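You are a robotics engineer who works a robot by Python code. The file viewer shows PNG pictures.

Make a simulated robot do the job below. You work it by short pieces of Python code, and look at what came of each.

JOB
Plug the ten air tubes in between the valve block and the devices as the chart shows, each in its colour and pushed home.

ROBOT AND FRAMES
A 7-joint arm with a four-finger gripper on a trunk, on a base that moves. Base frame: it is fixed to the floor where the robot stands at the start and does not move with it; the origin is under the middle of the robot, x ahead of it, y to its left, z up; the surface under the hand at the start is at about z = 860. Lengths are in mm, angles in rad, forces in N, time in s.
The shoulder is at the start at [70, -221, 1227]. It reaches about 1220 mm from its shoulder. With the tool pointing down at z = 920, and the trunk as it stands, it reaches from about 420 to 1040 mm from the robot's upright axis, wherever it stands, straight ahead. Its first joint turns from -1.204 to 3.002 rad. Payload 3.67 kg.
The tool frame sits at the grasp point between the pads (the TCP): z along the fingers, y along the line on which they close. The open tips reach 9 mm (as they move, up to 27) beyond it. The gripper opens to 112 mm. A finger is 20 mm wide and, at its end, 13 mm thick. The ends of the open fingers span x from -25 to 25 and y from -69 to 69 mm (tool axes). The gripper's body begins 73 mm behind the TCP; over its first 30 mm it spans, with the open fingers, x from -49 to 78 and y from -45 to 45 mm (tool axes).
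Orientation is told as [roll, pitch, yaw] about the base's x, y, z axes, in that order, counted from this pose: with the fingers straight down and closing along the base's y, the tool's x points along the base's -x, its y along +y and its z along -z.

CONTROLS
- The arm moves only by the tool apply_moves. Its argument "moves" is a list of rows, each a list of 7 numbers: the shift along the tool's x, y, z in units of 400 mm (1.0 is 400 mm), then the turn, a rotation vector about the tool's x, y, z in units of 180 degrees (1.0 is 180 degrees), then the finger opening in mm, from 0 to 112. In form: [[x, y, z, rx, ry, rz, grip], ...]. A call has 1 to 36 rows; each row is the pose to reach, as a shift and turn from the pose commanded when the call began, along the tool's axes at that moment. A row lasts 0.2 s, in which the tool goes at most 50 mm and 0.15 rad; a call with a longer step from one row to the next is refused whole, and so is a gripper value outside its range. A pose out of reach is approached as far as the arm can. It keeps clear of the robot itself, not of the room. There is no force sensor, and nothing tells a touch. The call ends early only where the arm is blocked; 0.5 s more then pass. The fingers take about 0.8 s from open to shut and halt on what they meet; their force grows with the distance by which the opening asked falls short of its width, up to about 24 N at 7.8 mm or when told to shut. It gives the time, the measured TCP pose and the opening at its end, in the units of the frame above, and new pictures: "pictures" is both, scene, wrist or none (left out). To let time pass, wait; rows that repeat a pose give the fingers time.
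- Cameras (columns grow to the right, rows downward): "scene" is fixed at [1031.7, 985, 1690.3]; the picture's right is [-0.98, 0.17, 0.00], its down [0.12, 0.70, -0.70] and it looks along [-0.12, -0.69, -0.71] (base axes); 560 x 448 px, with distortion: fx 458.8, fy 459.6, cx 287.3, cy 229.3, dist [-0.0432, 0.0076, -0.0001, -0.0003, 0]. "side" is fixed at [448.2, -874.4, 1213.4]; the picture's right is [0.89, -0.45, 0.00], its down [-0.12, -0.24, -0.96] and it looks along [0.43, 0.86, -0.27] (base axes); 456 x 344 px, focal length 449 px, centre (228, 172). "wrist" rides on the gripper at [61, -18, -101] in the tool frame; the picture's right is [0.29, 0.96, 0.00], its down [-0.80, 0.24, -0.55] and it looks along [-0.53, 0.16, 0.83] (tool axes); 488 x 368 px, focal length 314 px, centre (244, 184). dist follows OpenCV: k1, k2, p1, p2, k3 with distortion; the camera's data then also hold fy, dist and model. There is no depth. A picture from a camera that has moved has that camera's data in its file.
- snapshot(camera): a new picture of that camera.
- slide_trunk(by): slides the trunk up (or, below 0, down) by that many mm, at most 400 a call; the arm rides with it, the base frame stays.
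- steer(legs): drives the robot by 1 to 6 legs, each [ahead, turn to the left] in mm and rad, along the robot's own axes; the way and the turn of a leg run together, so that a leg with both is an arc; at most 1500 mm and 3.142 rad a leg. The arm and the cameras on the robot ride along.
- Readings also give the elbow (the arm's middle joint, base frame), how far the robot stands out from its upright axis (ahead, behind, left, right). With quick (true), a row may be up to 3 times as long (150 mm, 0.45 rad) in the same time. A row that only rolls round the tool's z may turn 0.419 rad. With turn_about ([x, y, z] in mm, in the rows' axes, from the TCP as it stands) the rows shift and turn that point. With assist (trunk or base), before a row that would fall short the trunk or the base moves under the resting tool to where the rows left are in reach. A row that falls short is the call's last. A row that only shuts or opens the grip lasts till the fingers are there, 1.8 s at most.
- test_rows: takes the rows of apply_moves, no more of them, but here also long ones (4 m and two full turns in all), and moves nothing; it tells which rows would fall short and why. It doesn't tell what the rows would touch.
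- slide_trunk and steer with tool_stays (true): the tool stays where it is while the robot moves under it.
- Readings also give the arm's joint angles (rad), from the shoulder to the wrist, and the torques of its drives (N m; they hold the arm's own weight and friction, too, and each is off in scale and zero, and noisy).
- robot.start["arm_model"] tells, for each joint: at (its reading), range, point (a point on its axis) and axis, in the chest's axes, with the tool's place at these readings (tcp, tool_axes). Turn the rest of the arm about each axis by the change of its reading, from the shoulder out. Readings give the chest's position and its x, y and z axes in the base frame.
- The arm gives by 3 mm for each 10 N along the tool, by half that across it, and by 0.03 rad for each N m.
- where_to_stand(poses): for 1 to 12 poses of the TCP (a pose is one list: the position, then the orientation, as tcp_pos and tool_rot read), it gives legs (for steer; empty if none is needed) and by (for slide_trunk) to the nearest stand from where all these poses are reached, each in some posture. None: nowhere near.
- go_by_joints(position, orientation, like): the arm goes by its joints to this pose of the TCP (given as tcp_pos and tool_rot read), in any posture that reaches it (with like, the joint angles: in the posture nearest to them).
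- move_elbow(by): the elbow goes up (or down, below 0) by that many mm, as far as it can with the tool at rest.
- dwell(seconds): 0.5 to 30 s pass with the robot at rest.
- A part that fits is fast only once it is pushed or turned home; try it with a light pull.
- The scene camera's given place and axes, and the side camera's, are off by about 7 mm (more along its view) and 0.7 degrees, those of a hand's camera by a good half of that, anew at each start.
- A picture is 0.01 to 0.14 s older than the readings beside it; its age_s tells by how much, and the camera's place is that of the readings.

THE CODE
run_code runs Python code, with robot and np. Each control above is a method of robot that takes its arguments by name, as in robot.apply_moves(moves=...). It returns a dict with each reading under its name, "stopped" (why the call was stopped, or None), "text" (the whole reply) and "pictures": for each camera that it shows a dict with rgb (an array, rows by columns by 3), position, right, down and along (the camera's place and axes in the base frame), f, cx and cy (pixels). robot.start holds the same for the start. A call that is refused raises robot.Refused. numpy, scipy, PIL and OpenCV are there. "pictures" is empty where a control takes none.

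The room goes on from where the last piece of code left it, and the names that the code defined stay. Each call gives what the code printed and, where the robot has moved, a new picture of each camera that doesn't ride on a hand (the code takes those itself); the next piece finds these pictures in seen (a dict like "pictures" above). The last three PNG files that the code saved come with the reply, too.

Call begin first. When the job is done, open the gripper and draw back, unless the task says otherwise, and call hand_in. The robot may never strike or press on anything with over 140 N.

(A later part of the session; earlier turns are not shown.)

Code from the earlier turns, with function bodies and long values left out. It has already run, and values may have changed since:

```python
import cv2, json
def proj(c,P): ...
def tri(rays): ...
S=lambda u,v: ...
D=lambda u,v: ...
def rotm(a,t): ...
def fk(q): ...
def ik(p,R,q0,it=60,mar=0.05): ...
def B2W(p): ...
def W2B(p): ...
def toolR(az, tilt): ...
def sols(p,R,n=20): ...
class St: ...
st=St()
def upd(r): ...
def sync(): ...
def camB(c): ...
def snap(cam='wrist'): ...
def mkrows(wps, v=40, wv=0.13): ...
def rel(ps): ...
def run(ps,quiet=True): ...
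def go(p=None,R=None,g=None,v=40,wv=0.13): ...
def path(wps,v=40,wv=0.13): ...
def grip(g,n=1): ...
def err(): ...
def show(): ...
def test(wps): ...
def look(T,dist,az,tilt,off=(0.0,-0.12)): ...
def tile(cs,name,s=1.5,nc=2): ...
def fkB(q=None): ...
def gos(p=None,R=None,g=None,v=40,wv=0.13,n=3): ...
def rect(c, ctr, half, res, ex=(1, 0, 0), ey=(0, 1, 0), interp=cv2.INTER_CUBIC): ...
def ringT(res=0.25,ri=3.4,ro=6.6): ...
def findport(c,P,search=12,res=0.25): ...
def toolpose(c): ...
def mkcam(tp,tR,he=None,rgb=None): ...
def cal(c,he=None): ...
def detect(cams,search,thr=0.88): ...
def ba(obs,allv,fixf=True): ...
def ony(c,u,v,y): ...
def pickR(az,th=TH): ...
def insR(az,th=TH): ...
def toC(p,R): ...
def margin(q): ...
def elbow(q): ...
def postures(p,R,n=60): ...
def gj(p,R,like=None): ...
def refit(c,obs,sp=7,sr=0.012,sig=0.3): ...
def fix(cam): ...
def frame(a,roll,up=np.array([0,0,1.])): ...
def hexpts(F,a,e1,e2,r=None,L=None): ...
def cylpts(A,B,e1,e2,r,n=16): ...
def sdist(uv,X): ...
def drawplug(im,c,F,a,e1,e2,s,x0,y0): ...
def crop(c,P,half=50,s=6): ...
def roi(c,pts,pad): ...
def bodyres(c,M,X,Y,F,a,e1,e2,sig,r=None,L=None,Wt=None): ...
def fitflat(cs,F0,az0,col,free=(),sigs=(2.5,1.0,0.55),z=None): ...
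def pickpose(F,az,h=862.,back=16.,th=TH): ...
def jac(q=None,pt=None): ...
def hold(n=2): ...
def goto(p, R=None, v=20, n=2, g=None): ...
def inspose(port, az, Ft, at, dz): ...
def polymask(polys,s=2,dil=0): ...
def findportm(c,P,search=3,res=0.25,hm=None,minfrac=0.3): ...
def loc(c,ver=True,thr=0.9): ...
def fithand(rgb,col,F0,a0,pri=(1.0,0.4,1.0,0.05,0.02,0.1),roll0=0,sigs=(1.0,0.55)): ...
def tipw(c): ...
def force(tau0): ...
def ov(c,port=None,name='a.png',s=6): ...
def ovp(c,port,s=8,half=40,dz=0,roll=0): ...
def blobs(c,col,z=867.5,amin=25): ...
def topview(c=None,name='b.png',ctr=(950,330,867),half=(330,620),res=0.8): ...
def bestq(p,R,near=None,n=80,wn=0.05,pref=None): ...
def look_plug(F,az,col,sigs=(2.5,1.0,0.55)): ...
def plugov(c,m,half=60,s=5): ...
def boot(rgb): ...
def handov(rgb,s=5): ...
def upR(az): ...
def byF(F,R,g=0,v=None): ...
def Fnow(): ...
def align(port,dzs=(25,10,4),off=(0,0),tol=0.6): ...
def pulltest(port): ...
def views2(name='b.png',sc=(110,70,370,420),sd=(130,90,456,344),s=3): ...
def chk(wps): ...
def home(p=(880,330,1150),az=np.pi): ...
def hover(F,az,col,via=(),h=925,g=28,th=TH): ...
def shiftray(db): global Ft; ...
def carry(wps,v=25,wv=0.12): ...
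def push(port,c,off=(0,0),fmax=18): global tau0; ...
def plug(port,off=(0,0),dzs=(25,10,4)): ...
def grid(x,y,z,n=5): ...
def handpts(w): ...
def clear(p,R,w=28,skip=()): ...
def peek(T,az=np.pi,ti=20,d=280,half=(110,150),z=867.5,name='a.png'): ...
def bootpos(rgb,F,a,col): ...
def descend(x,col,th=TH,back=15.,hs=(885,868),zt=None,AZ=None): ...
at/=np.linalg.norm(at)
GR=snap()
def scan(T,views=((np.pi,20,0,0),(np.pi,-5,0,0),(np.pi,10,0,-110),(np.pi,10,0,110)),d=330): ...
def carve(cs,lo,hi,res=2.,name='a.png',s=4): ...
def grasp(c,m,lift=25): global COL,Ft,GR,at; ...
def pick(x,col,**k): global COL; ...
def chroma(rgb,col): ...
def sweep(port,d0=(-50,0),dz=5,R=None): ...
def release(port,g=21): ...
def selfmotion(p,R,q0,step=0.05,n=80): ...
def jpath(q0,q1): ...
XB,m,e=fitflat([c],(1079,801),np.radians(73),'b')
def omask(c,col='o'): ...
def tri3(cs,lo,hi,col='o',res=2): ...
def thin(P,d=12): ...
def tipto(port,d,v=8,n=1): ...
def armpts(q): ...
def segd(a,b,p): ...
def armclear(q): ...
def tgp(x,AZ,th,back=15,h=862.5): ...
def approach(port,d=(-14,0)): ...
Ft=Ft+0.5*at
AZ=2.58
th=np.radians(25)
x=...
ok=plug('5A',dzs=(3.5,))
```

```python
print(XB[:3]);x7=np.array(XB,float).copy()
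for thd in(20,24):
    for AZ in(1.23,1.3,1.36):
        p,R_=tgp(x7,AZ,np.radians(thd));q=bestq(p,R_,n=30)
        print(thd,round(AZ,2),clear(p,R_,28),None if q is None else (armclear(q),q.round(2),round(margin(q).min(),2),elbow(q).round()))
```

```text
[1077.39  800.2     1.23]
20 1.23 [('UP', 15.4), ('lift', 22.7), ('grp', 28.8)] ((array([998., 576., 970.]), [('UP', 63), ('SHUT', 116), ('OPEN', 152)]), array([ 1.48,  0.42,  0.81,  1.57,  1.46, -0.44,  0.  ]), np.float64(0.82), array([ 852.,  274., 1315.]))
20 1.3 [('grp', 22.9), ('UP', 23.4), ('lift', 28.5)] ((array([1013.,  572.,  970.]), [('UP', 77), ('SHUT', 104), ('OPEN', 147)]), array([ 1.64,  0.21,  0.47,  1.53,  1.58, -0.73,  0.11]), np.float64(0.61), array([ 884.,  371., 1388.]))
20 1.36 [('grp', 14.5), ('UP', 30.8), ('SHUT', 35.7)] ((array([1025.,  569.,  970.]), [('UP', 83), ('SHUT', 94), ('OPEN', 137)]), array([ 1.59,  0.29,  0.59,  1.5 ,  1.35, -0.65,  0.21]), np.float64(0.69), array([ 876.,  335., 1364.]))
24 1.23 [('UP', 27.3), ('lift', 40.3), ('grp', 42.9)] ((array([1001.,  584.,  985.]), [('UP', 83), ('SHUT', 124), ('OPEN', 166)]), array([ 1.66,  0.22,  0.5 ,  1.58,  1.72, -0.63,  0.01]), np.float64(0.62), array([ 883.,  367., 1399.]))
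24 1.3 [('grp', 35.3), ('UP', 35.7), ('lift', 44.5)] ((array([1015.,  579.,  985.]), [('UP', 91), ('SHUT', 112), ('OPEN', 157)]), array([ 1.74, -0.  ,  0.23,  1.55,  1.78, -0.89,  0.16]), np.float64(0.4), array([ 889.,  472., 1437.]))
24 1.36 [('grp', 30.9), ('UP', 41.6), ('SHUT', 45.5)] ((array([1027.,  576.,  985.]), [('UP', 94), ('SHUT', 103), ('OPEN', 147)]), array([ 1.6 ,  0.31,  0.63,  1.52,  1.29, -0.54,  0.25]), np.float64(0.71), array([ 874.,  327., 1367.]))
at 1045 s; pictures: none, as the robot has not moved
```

```python
go(st.P+[0,0,50],g=28,v=30)
AZ=1.28;th=np.radians(24)
p,R_=tgp(x7,AZ,th,h=935)
wps=[((950,480,1190),toolR(2.3,0.2),28),((1050,740,1100),toolR(1.45,0.8),28),(p,R_,28)]
if chk(wps+[(p-[0,0,73],R_,28)]):
    path(wps,v=30);hold(2);show();print(elbow(st.q),armclear(st.q))
    c,x,m,e=look_plug(x7[:2],x7[2],'b',(4,2,1,0.55));print(x[:3],e)
    tile([c['rgb'],cv2.resize(plugov(c,m),(368,368))],'w.png',1.8,2);views2()
```

```text
t 1053.6 p [1068.09  773.77  966.9 ] err [-0.56 -0.67 -0.9 ] [ 2.7   1.73 -1.12] w 27.8 q [ 1.7   0.36  0.65  1.66  1.5  -0.46  0.12]
[ 865.32  302.1  1423.12] (array([1011.,  579., 1057.]), [('UP', 131), ('SHUT', 150), ('OPEN', 186)])
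[1077.29  800.49    1.25] 0.05446829287450016
at 1054 s; pictures: scene, side, w.png, b.png
```

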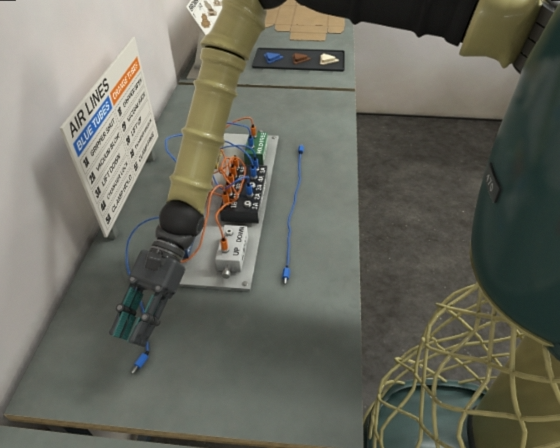

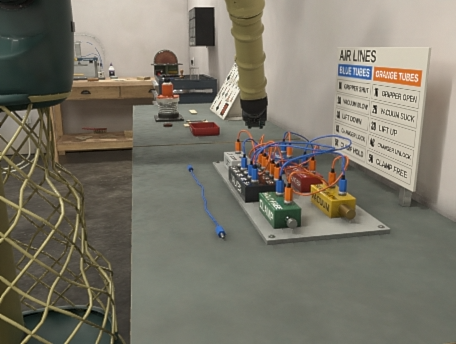

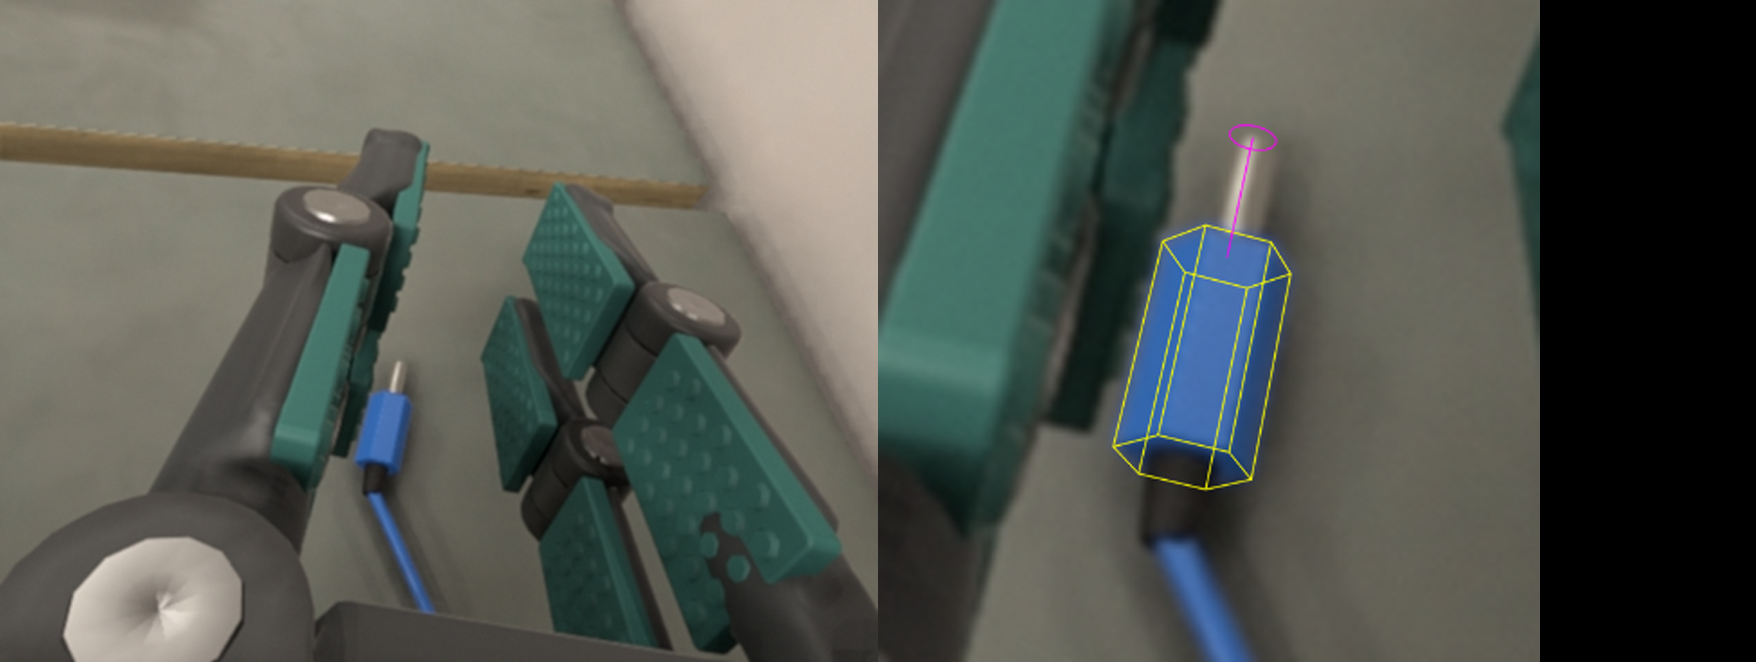

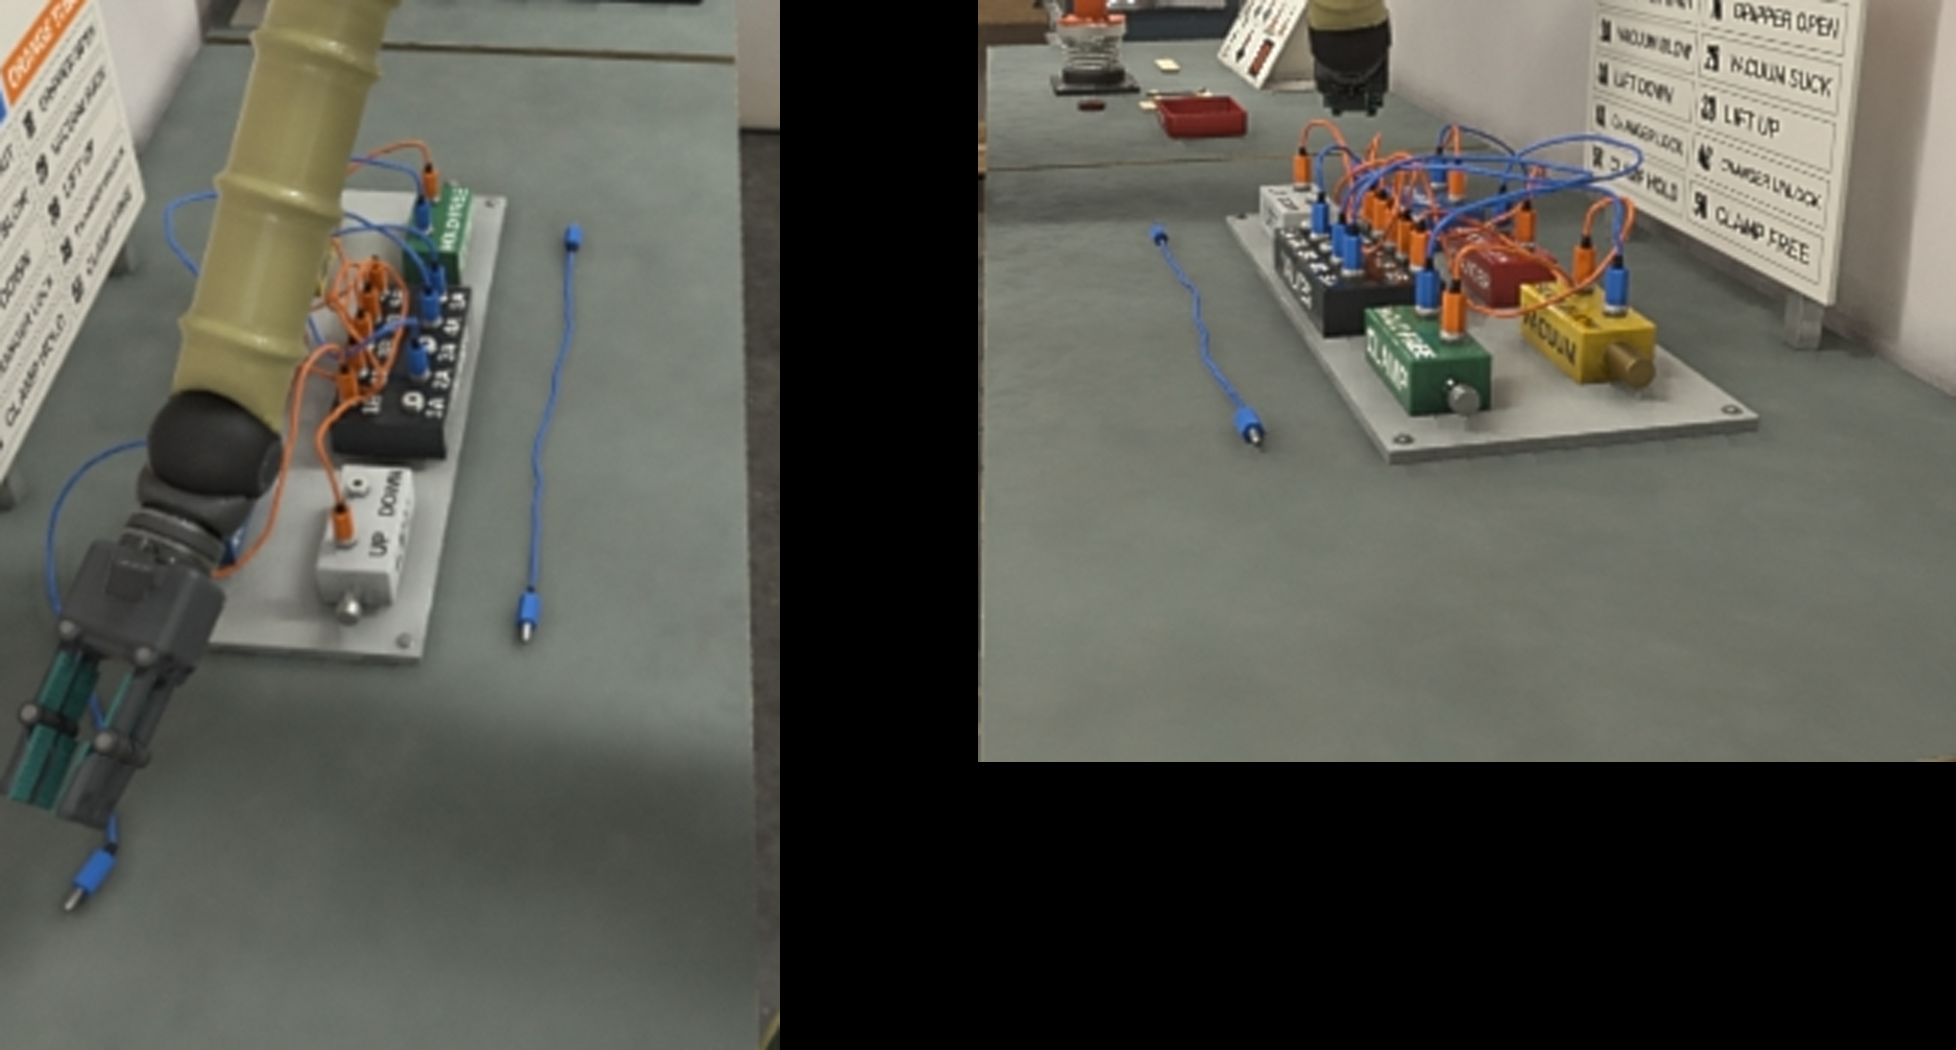

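```python
ok=pick(x,'b',AZ=AZ,th=th,hs=(895,878,868));print(ok)
if ok:
    R=upR(np.pi)
    wps=[byF((1068,770,1000),toolR(1.4,0.9)),byF((1035,650,1170),toolR(2.1,0.2)),byF((1010,480,1230),upR(2.9)),byF((990,385,1160),R),byF((918,369,1060),R)]
    print(carry(wps,v=22))
```

```text
clearance [('UP', 33.0), ('grp', 36.0), ('lift', 42.2)]
  h 895 [1076.81  801.11    1.24] e 0.05 in tool [-43.14  -0.84  47.91]
  h 878 [1077.45  800.63    1.24] e 0.05 in tool [-30.32   1.37  42.81]
  h 868 [1078.39  800.04    1.24] e 0.05 in tool [-19.73   1.19  40.43]
  low K 862.0/862.2 [1078.05  801.04    1.24] e 0.06 in tool [-14.12   0.29  35.65] dt [0.06 0.16]
  Ft [-14.11   0.    35.66] [0.41 0.04 0.91] width 16.6 boot before/after [25.7 33. ] [25.1 32.7]
True
t 1070.0 p [ 891.49  368.48 1087.2 ] err [ 1.01 -0.52  0.48] [ 0.91  3.34 -0.79] w 16.6 q [ 2.44  0.12 -0.17  2.35 -0.31  0.35  0.11]
  elbow [ 729.07  394.18 1765.88]
  loc DOWN(-0.5,-0.8|1.0) 1A(-0.3,-0.5|0.9) corr [0.09 0.45 0.5 ] res 0.15
True
at 1070 s; pictures: scene, side, a.png, w.png, b.png
```

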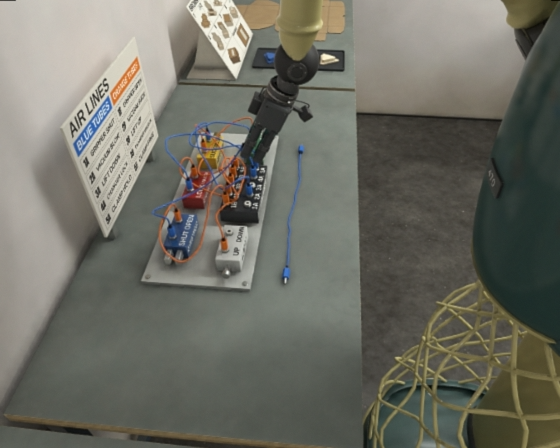

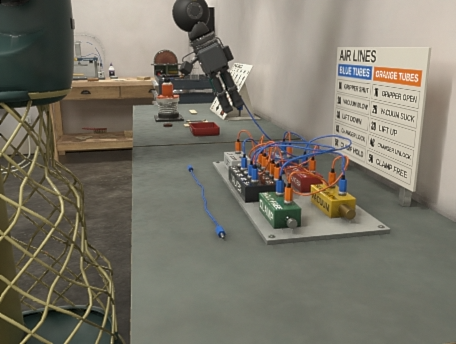

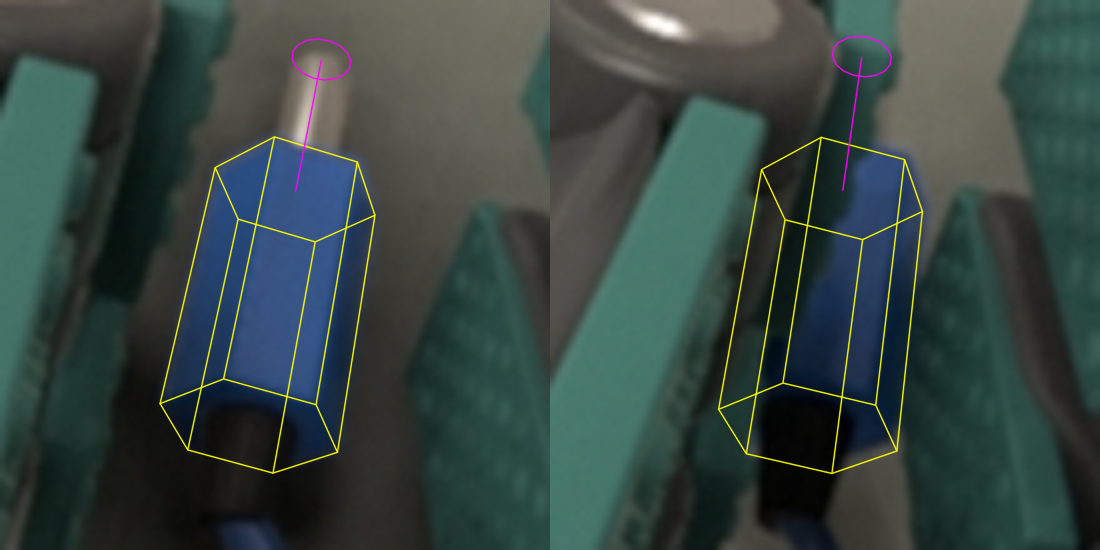

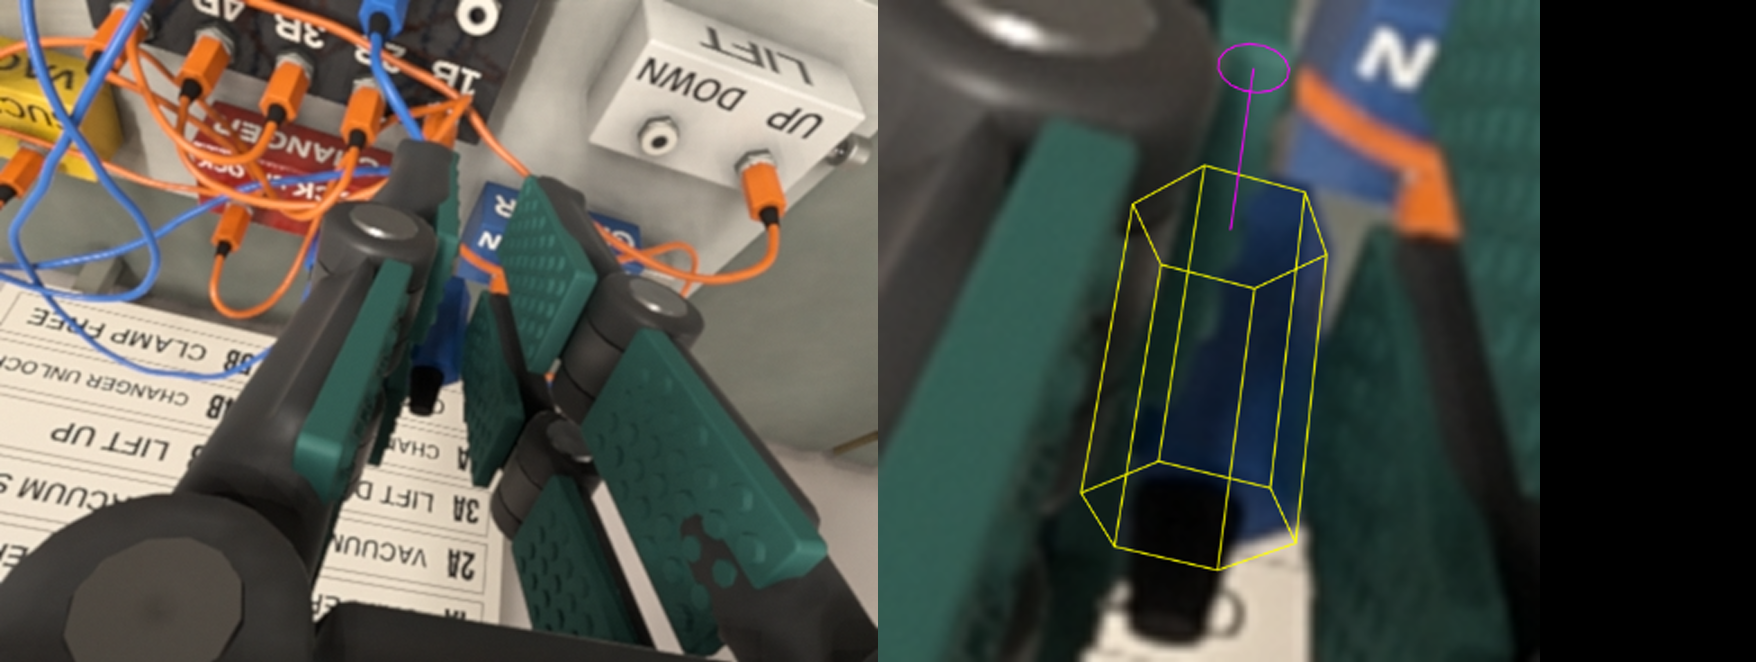

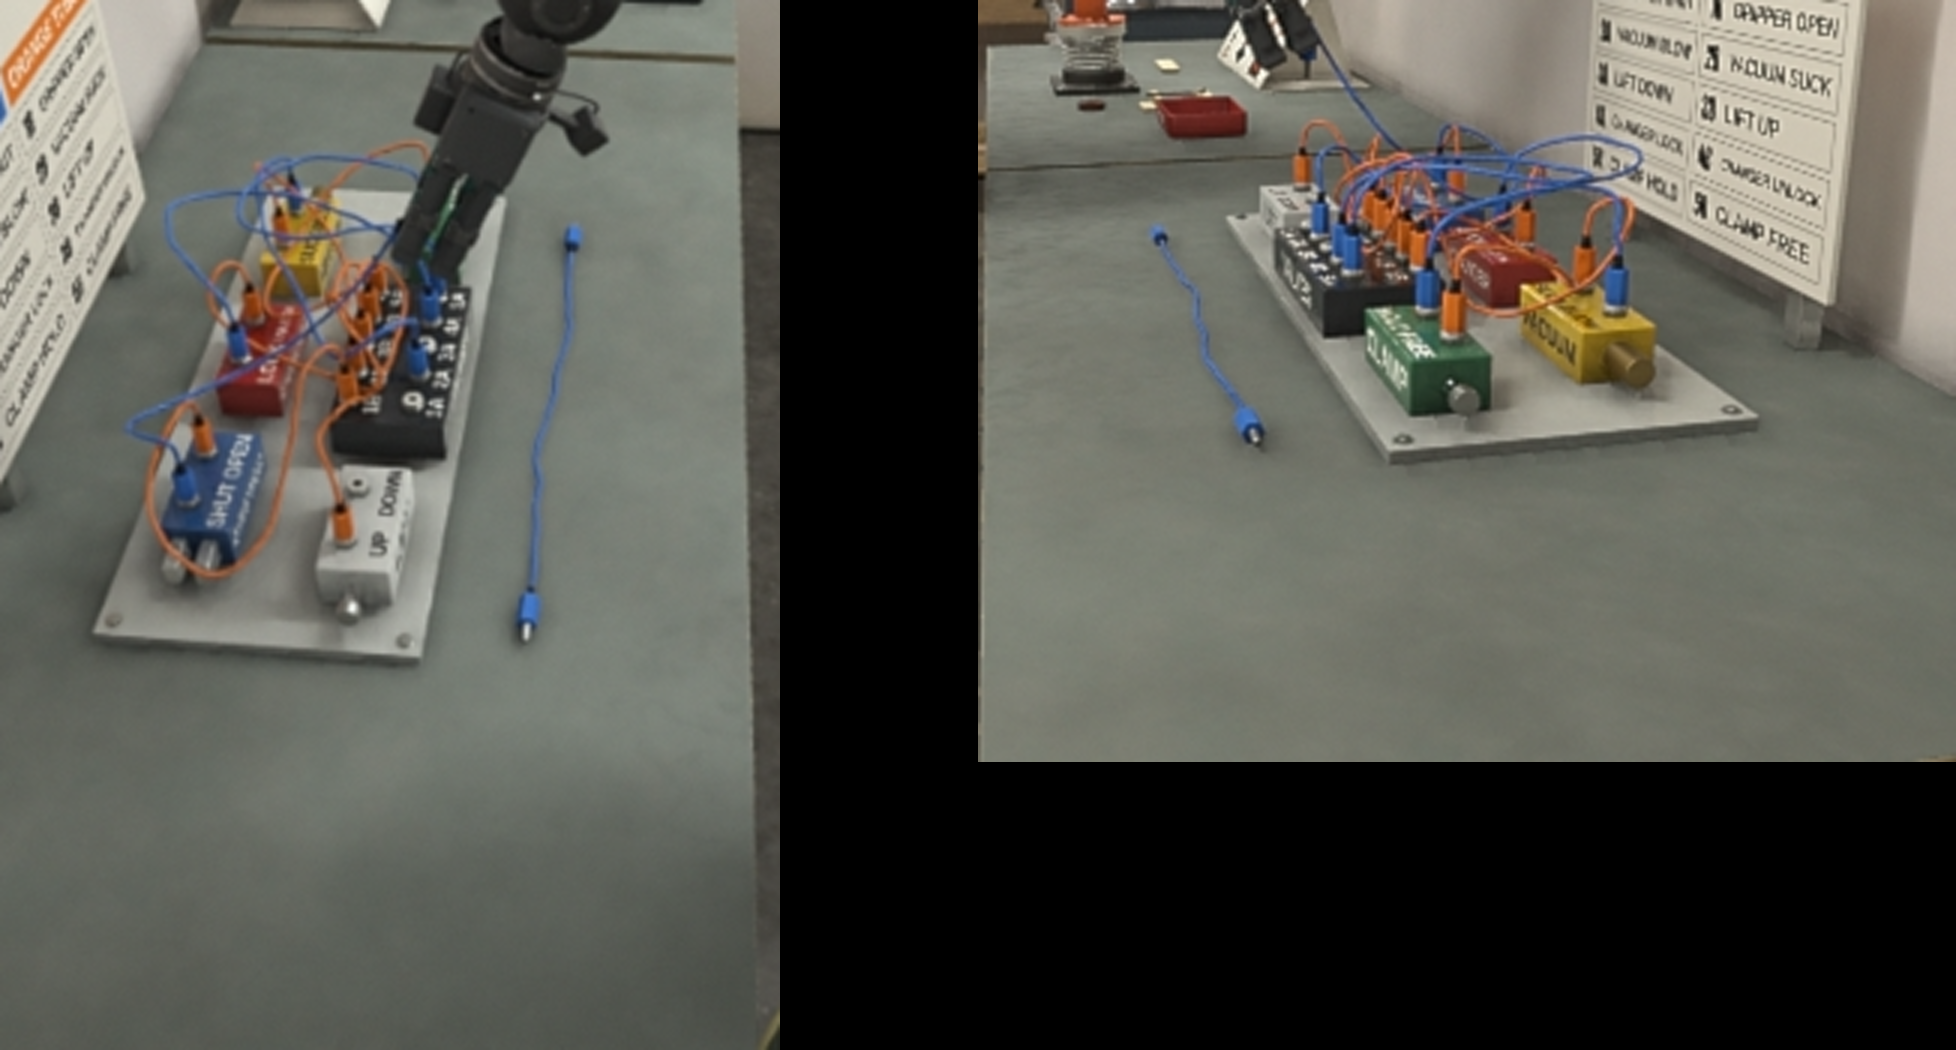

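```python
Ft=Ft+0.8*at;GR['w']=st.w
approach('1A',(-12,8))
```

```text
boot [26.1 33.9] [25.1 32.7]
at 1075 s; pictures: scene, side, w.png, b.png
```

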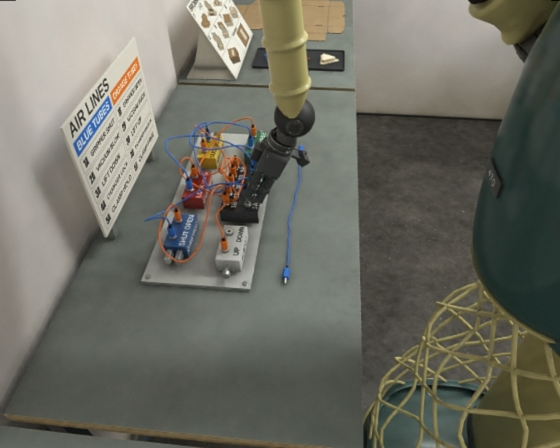

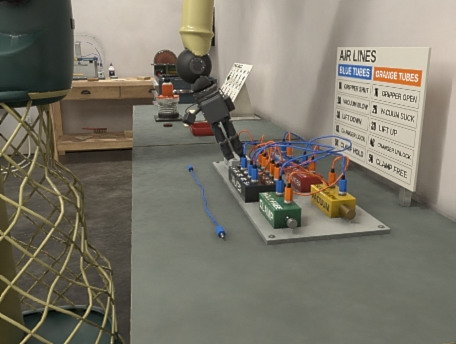

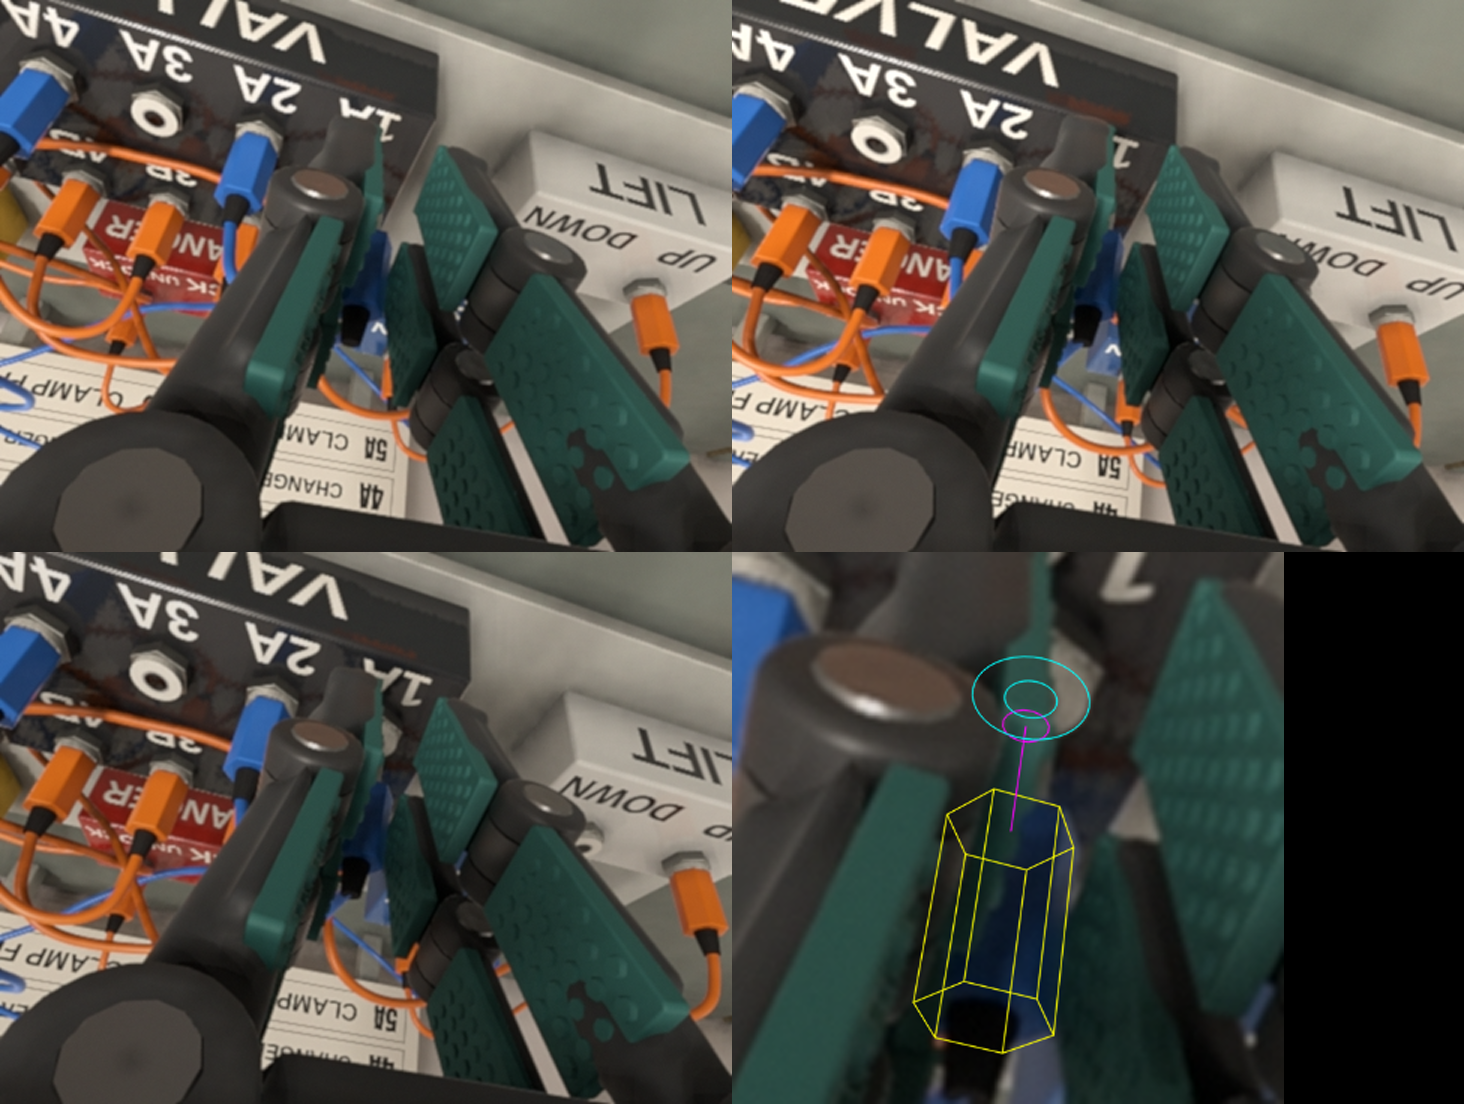

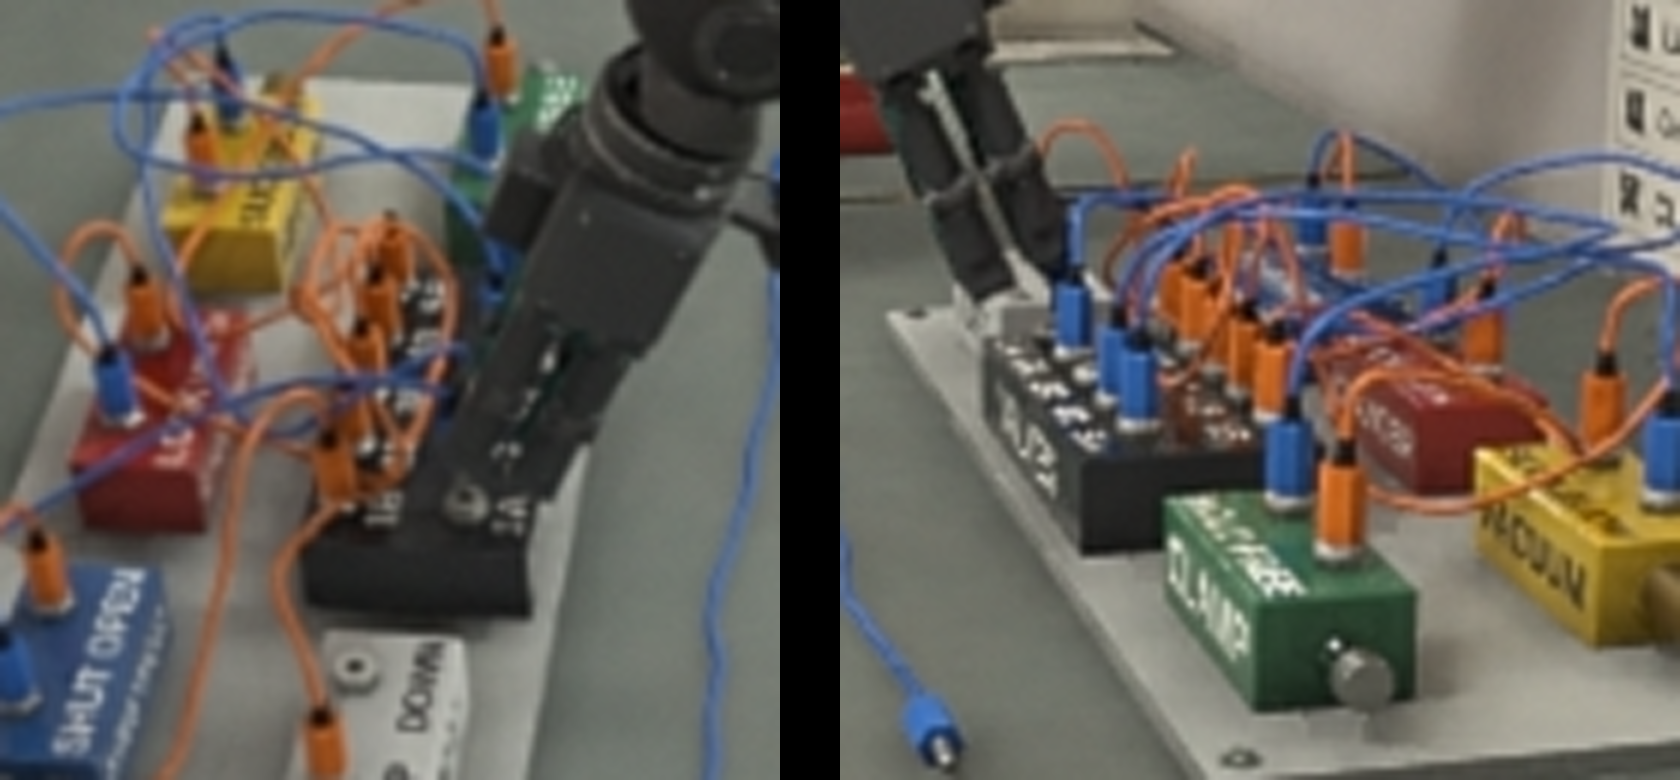

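```python
ok=plug('1A',off=(0,-0.5),dzs=(3.5,));print(ok)
if ok: go(st.P+[-25,0,40],v=15);go(st.P+[-15,0,80],v=25)
views2()
```

```text
aligned [ 0.16 -0.39  3.37] ports seen 1 axis [-0.  0. -1.]
  push 2.5:-1 0.1:-1 -1.7:-2 -4.3:-0 -5.6:-1 -6.2:1 -9.3:2 -10.7:0 -11.8:4 -12.5:7 -13.5:9 -16.2:8 -17.6:9 -17.3:10 -17.2:13 end [  0.06   0.01 -17.18] [ 4.09 -2.54 12.85]
  pull -17.5:7 -17.5:-2 -17.3:-6 end [ -0.01  -0.01 -17.29] HOLDS
True
at 1093 s; pictures: scene, side, a.png, b.png
```

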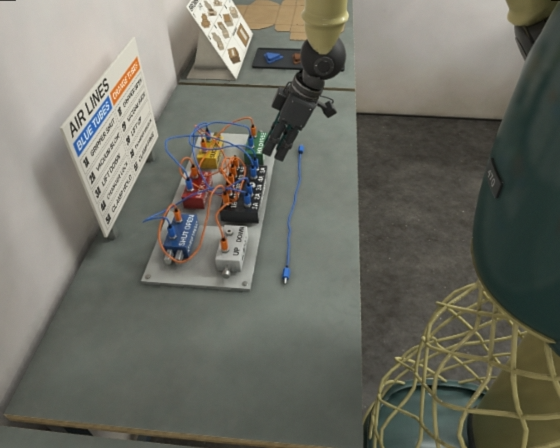

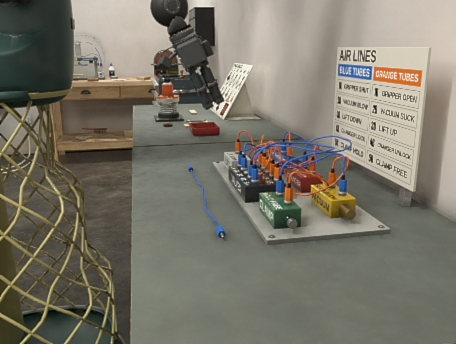

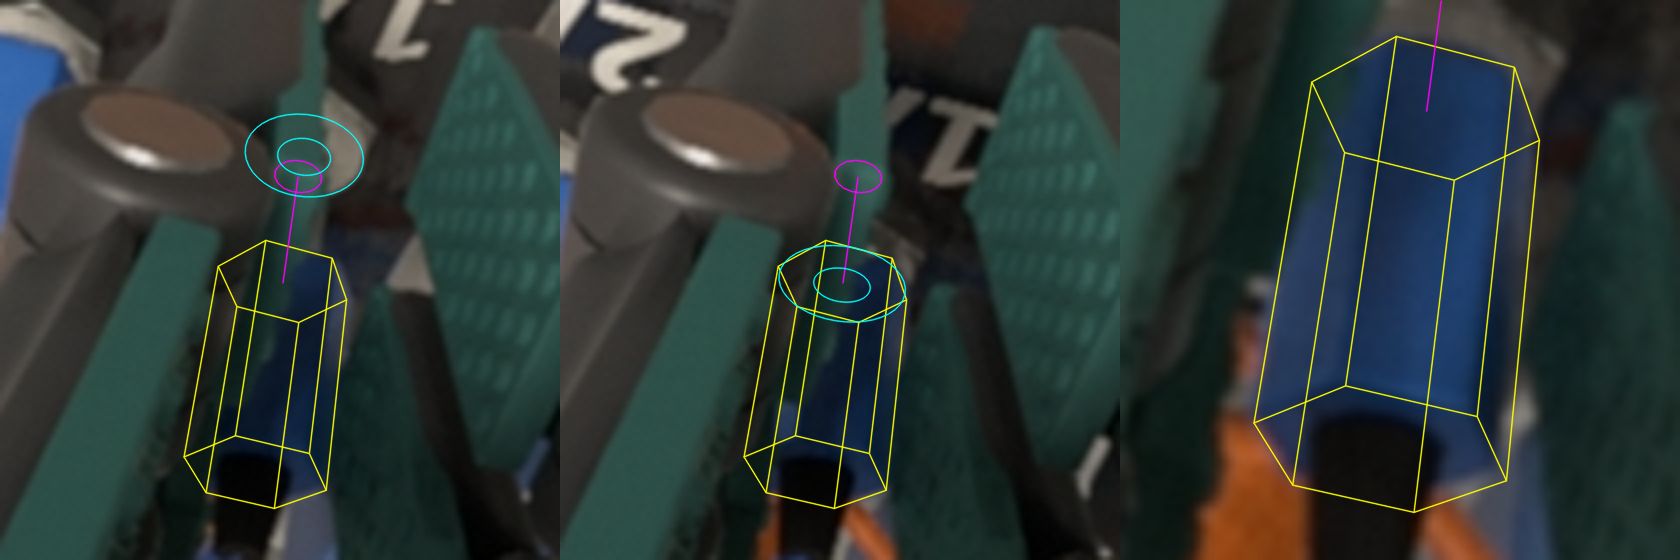

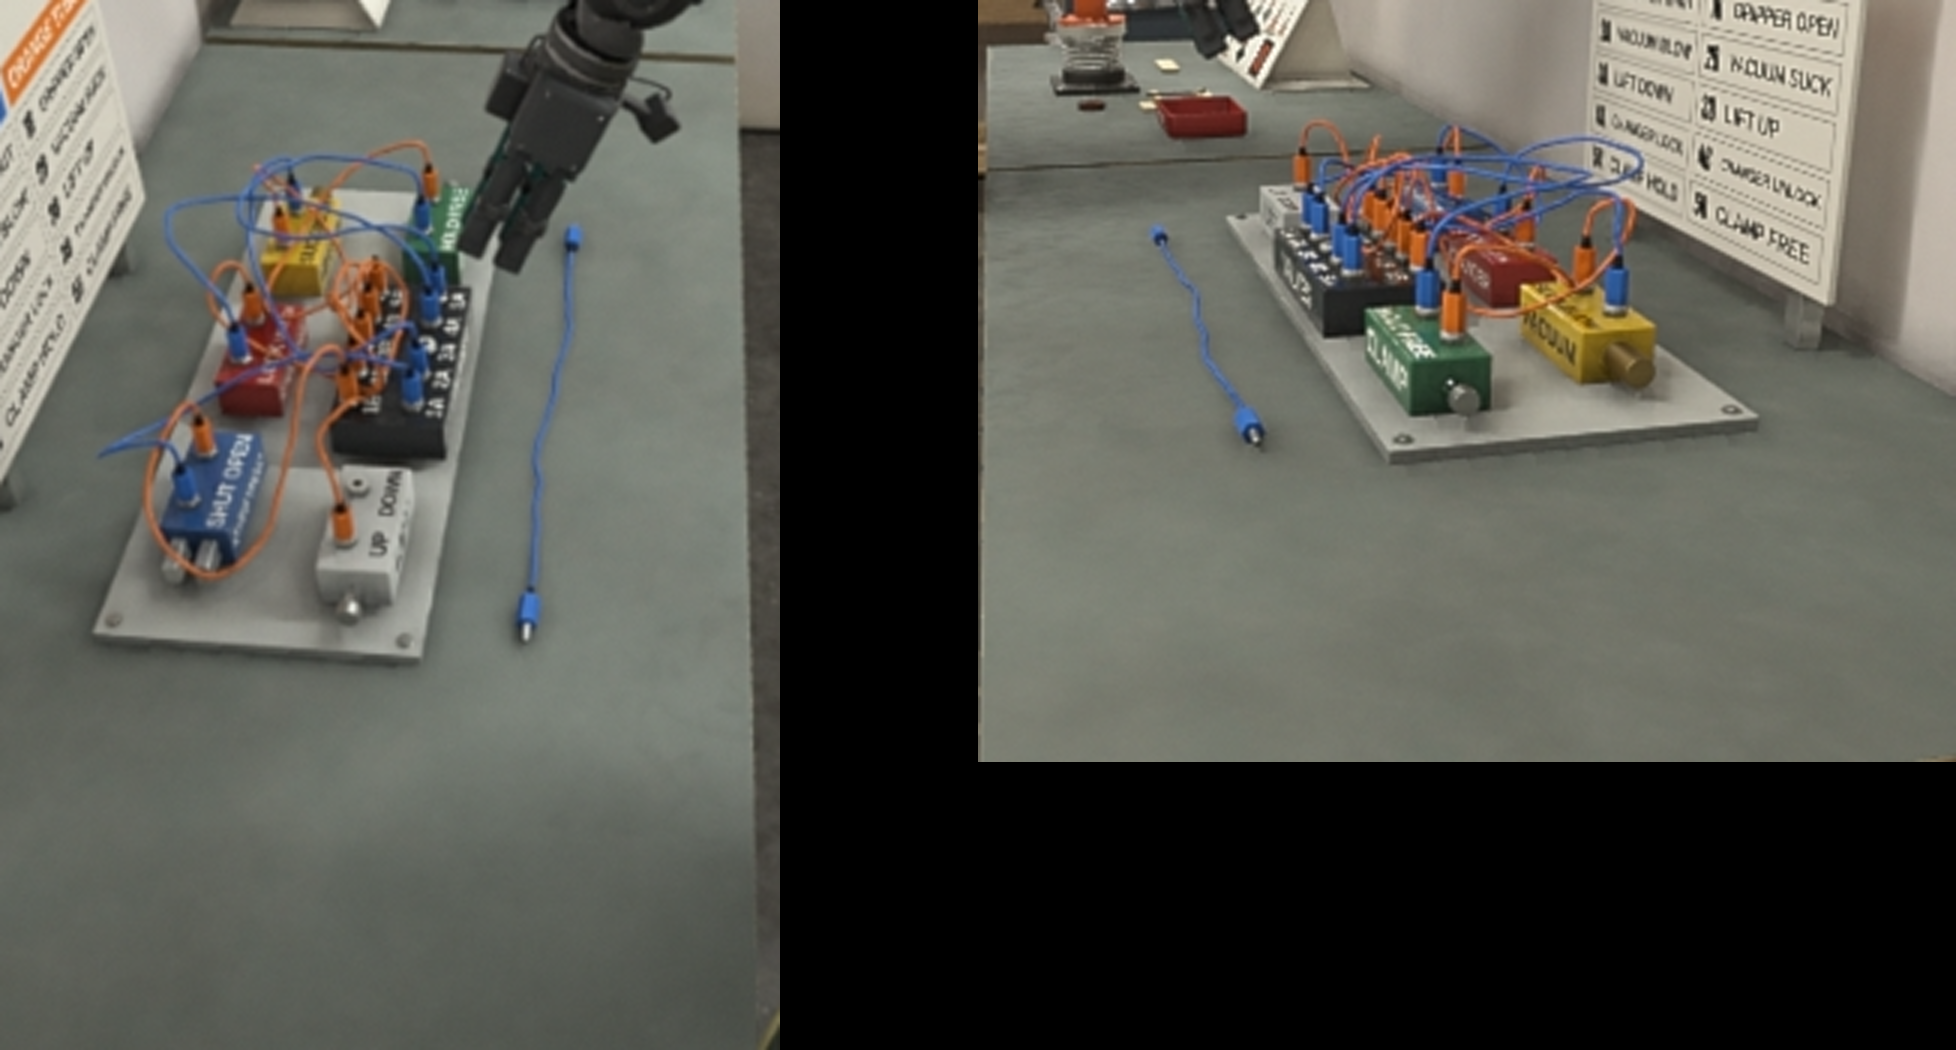

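```python
go(st.P+[0,0,50],g=28,v=30)
az=np.pi/2
x=hover((808,557),az,'b',via=[((860,470,1110),toolR(2.2,0.45)),((812,520,1010),toolR(az,1.0))],g=28)
print(armclear(st.q));views2()
```

```text
t 1099.2 p [806.54 526.05 958.6 ] err [-1.46 -1.47  1.73] [-6.73  1.73  4.29] w 27.9 q [ 1.76  0.93  0.44  2.05  0.61 -0.59  0.32]
  elbow [ 693.99   54.42 1422.83]
  hover fit [809.37 557.58   1.58] e 0.06
(array([ 806.,  318., 1036.]), [('1A', 129), ('2A', 135), ('4A', 152)])
at 1099 s; pictures: scene, side, w.png, b.png
```

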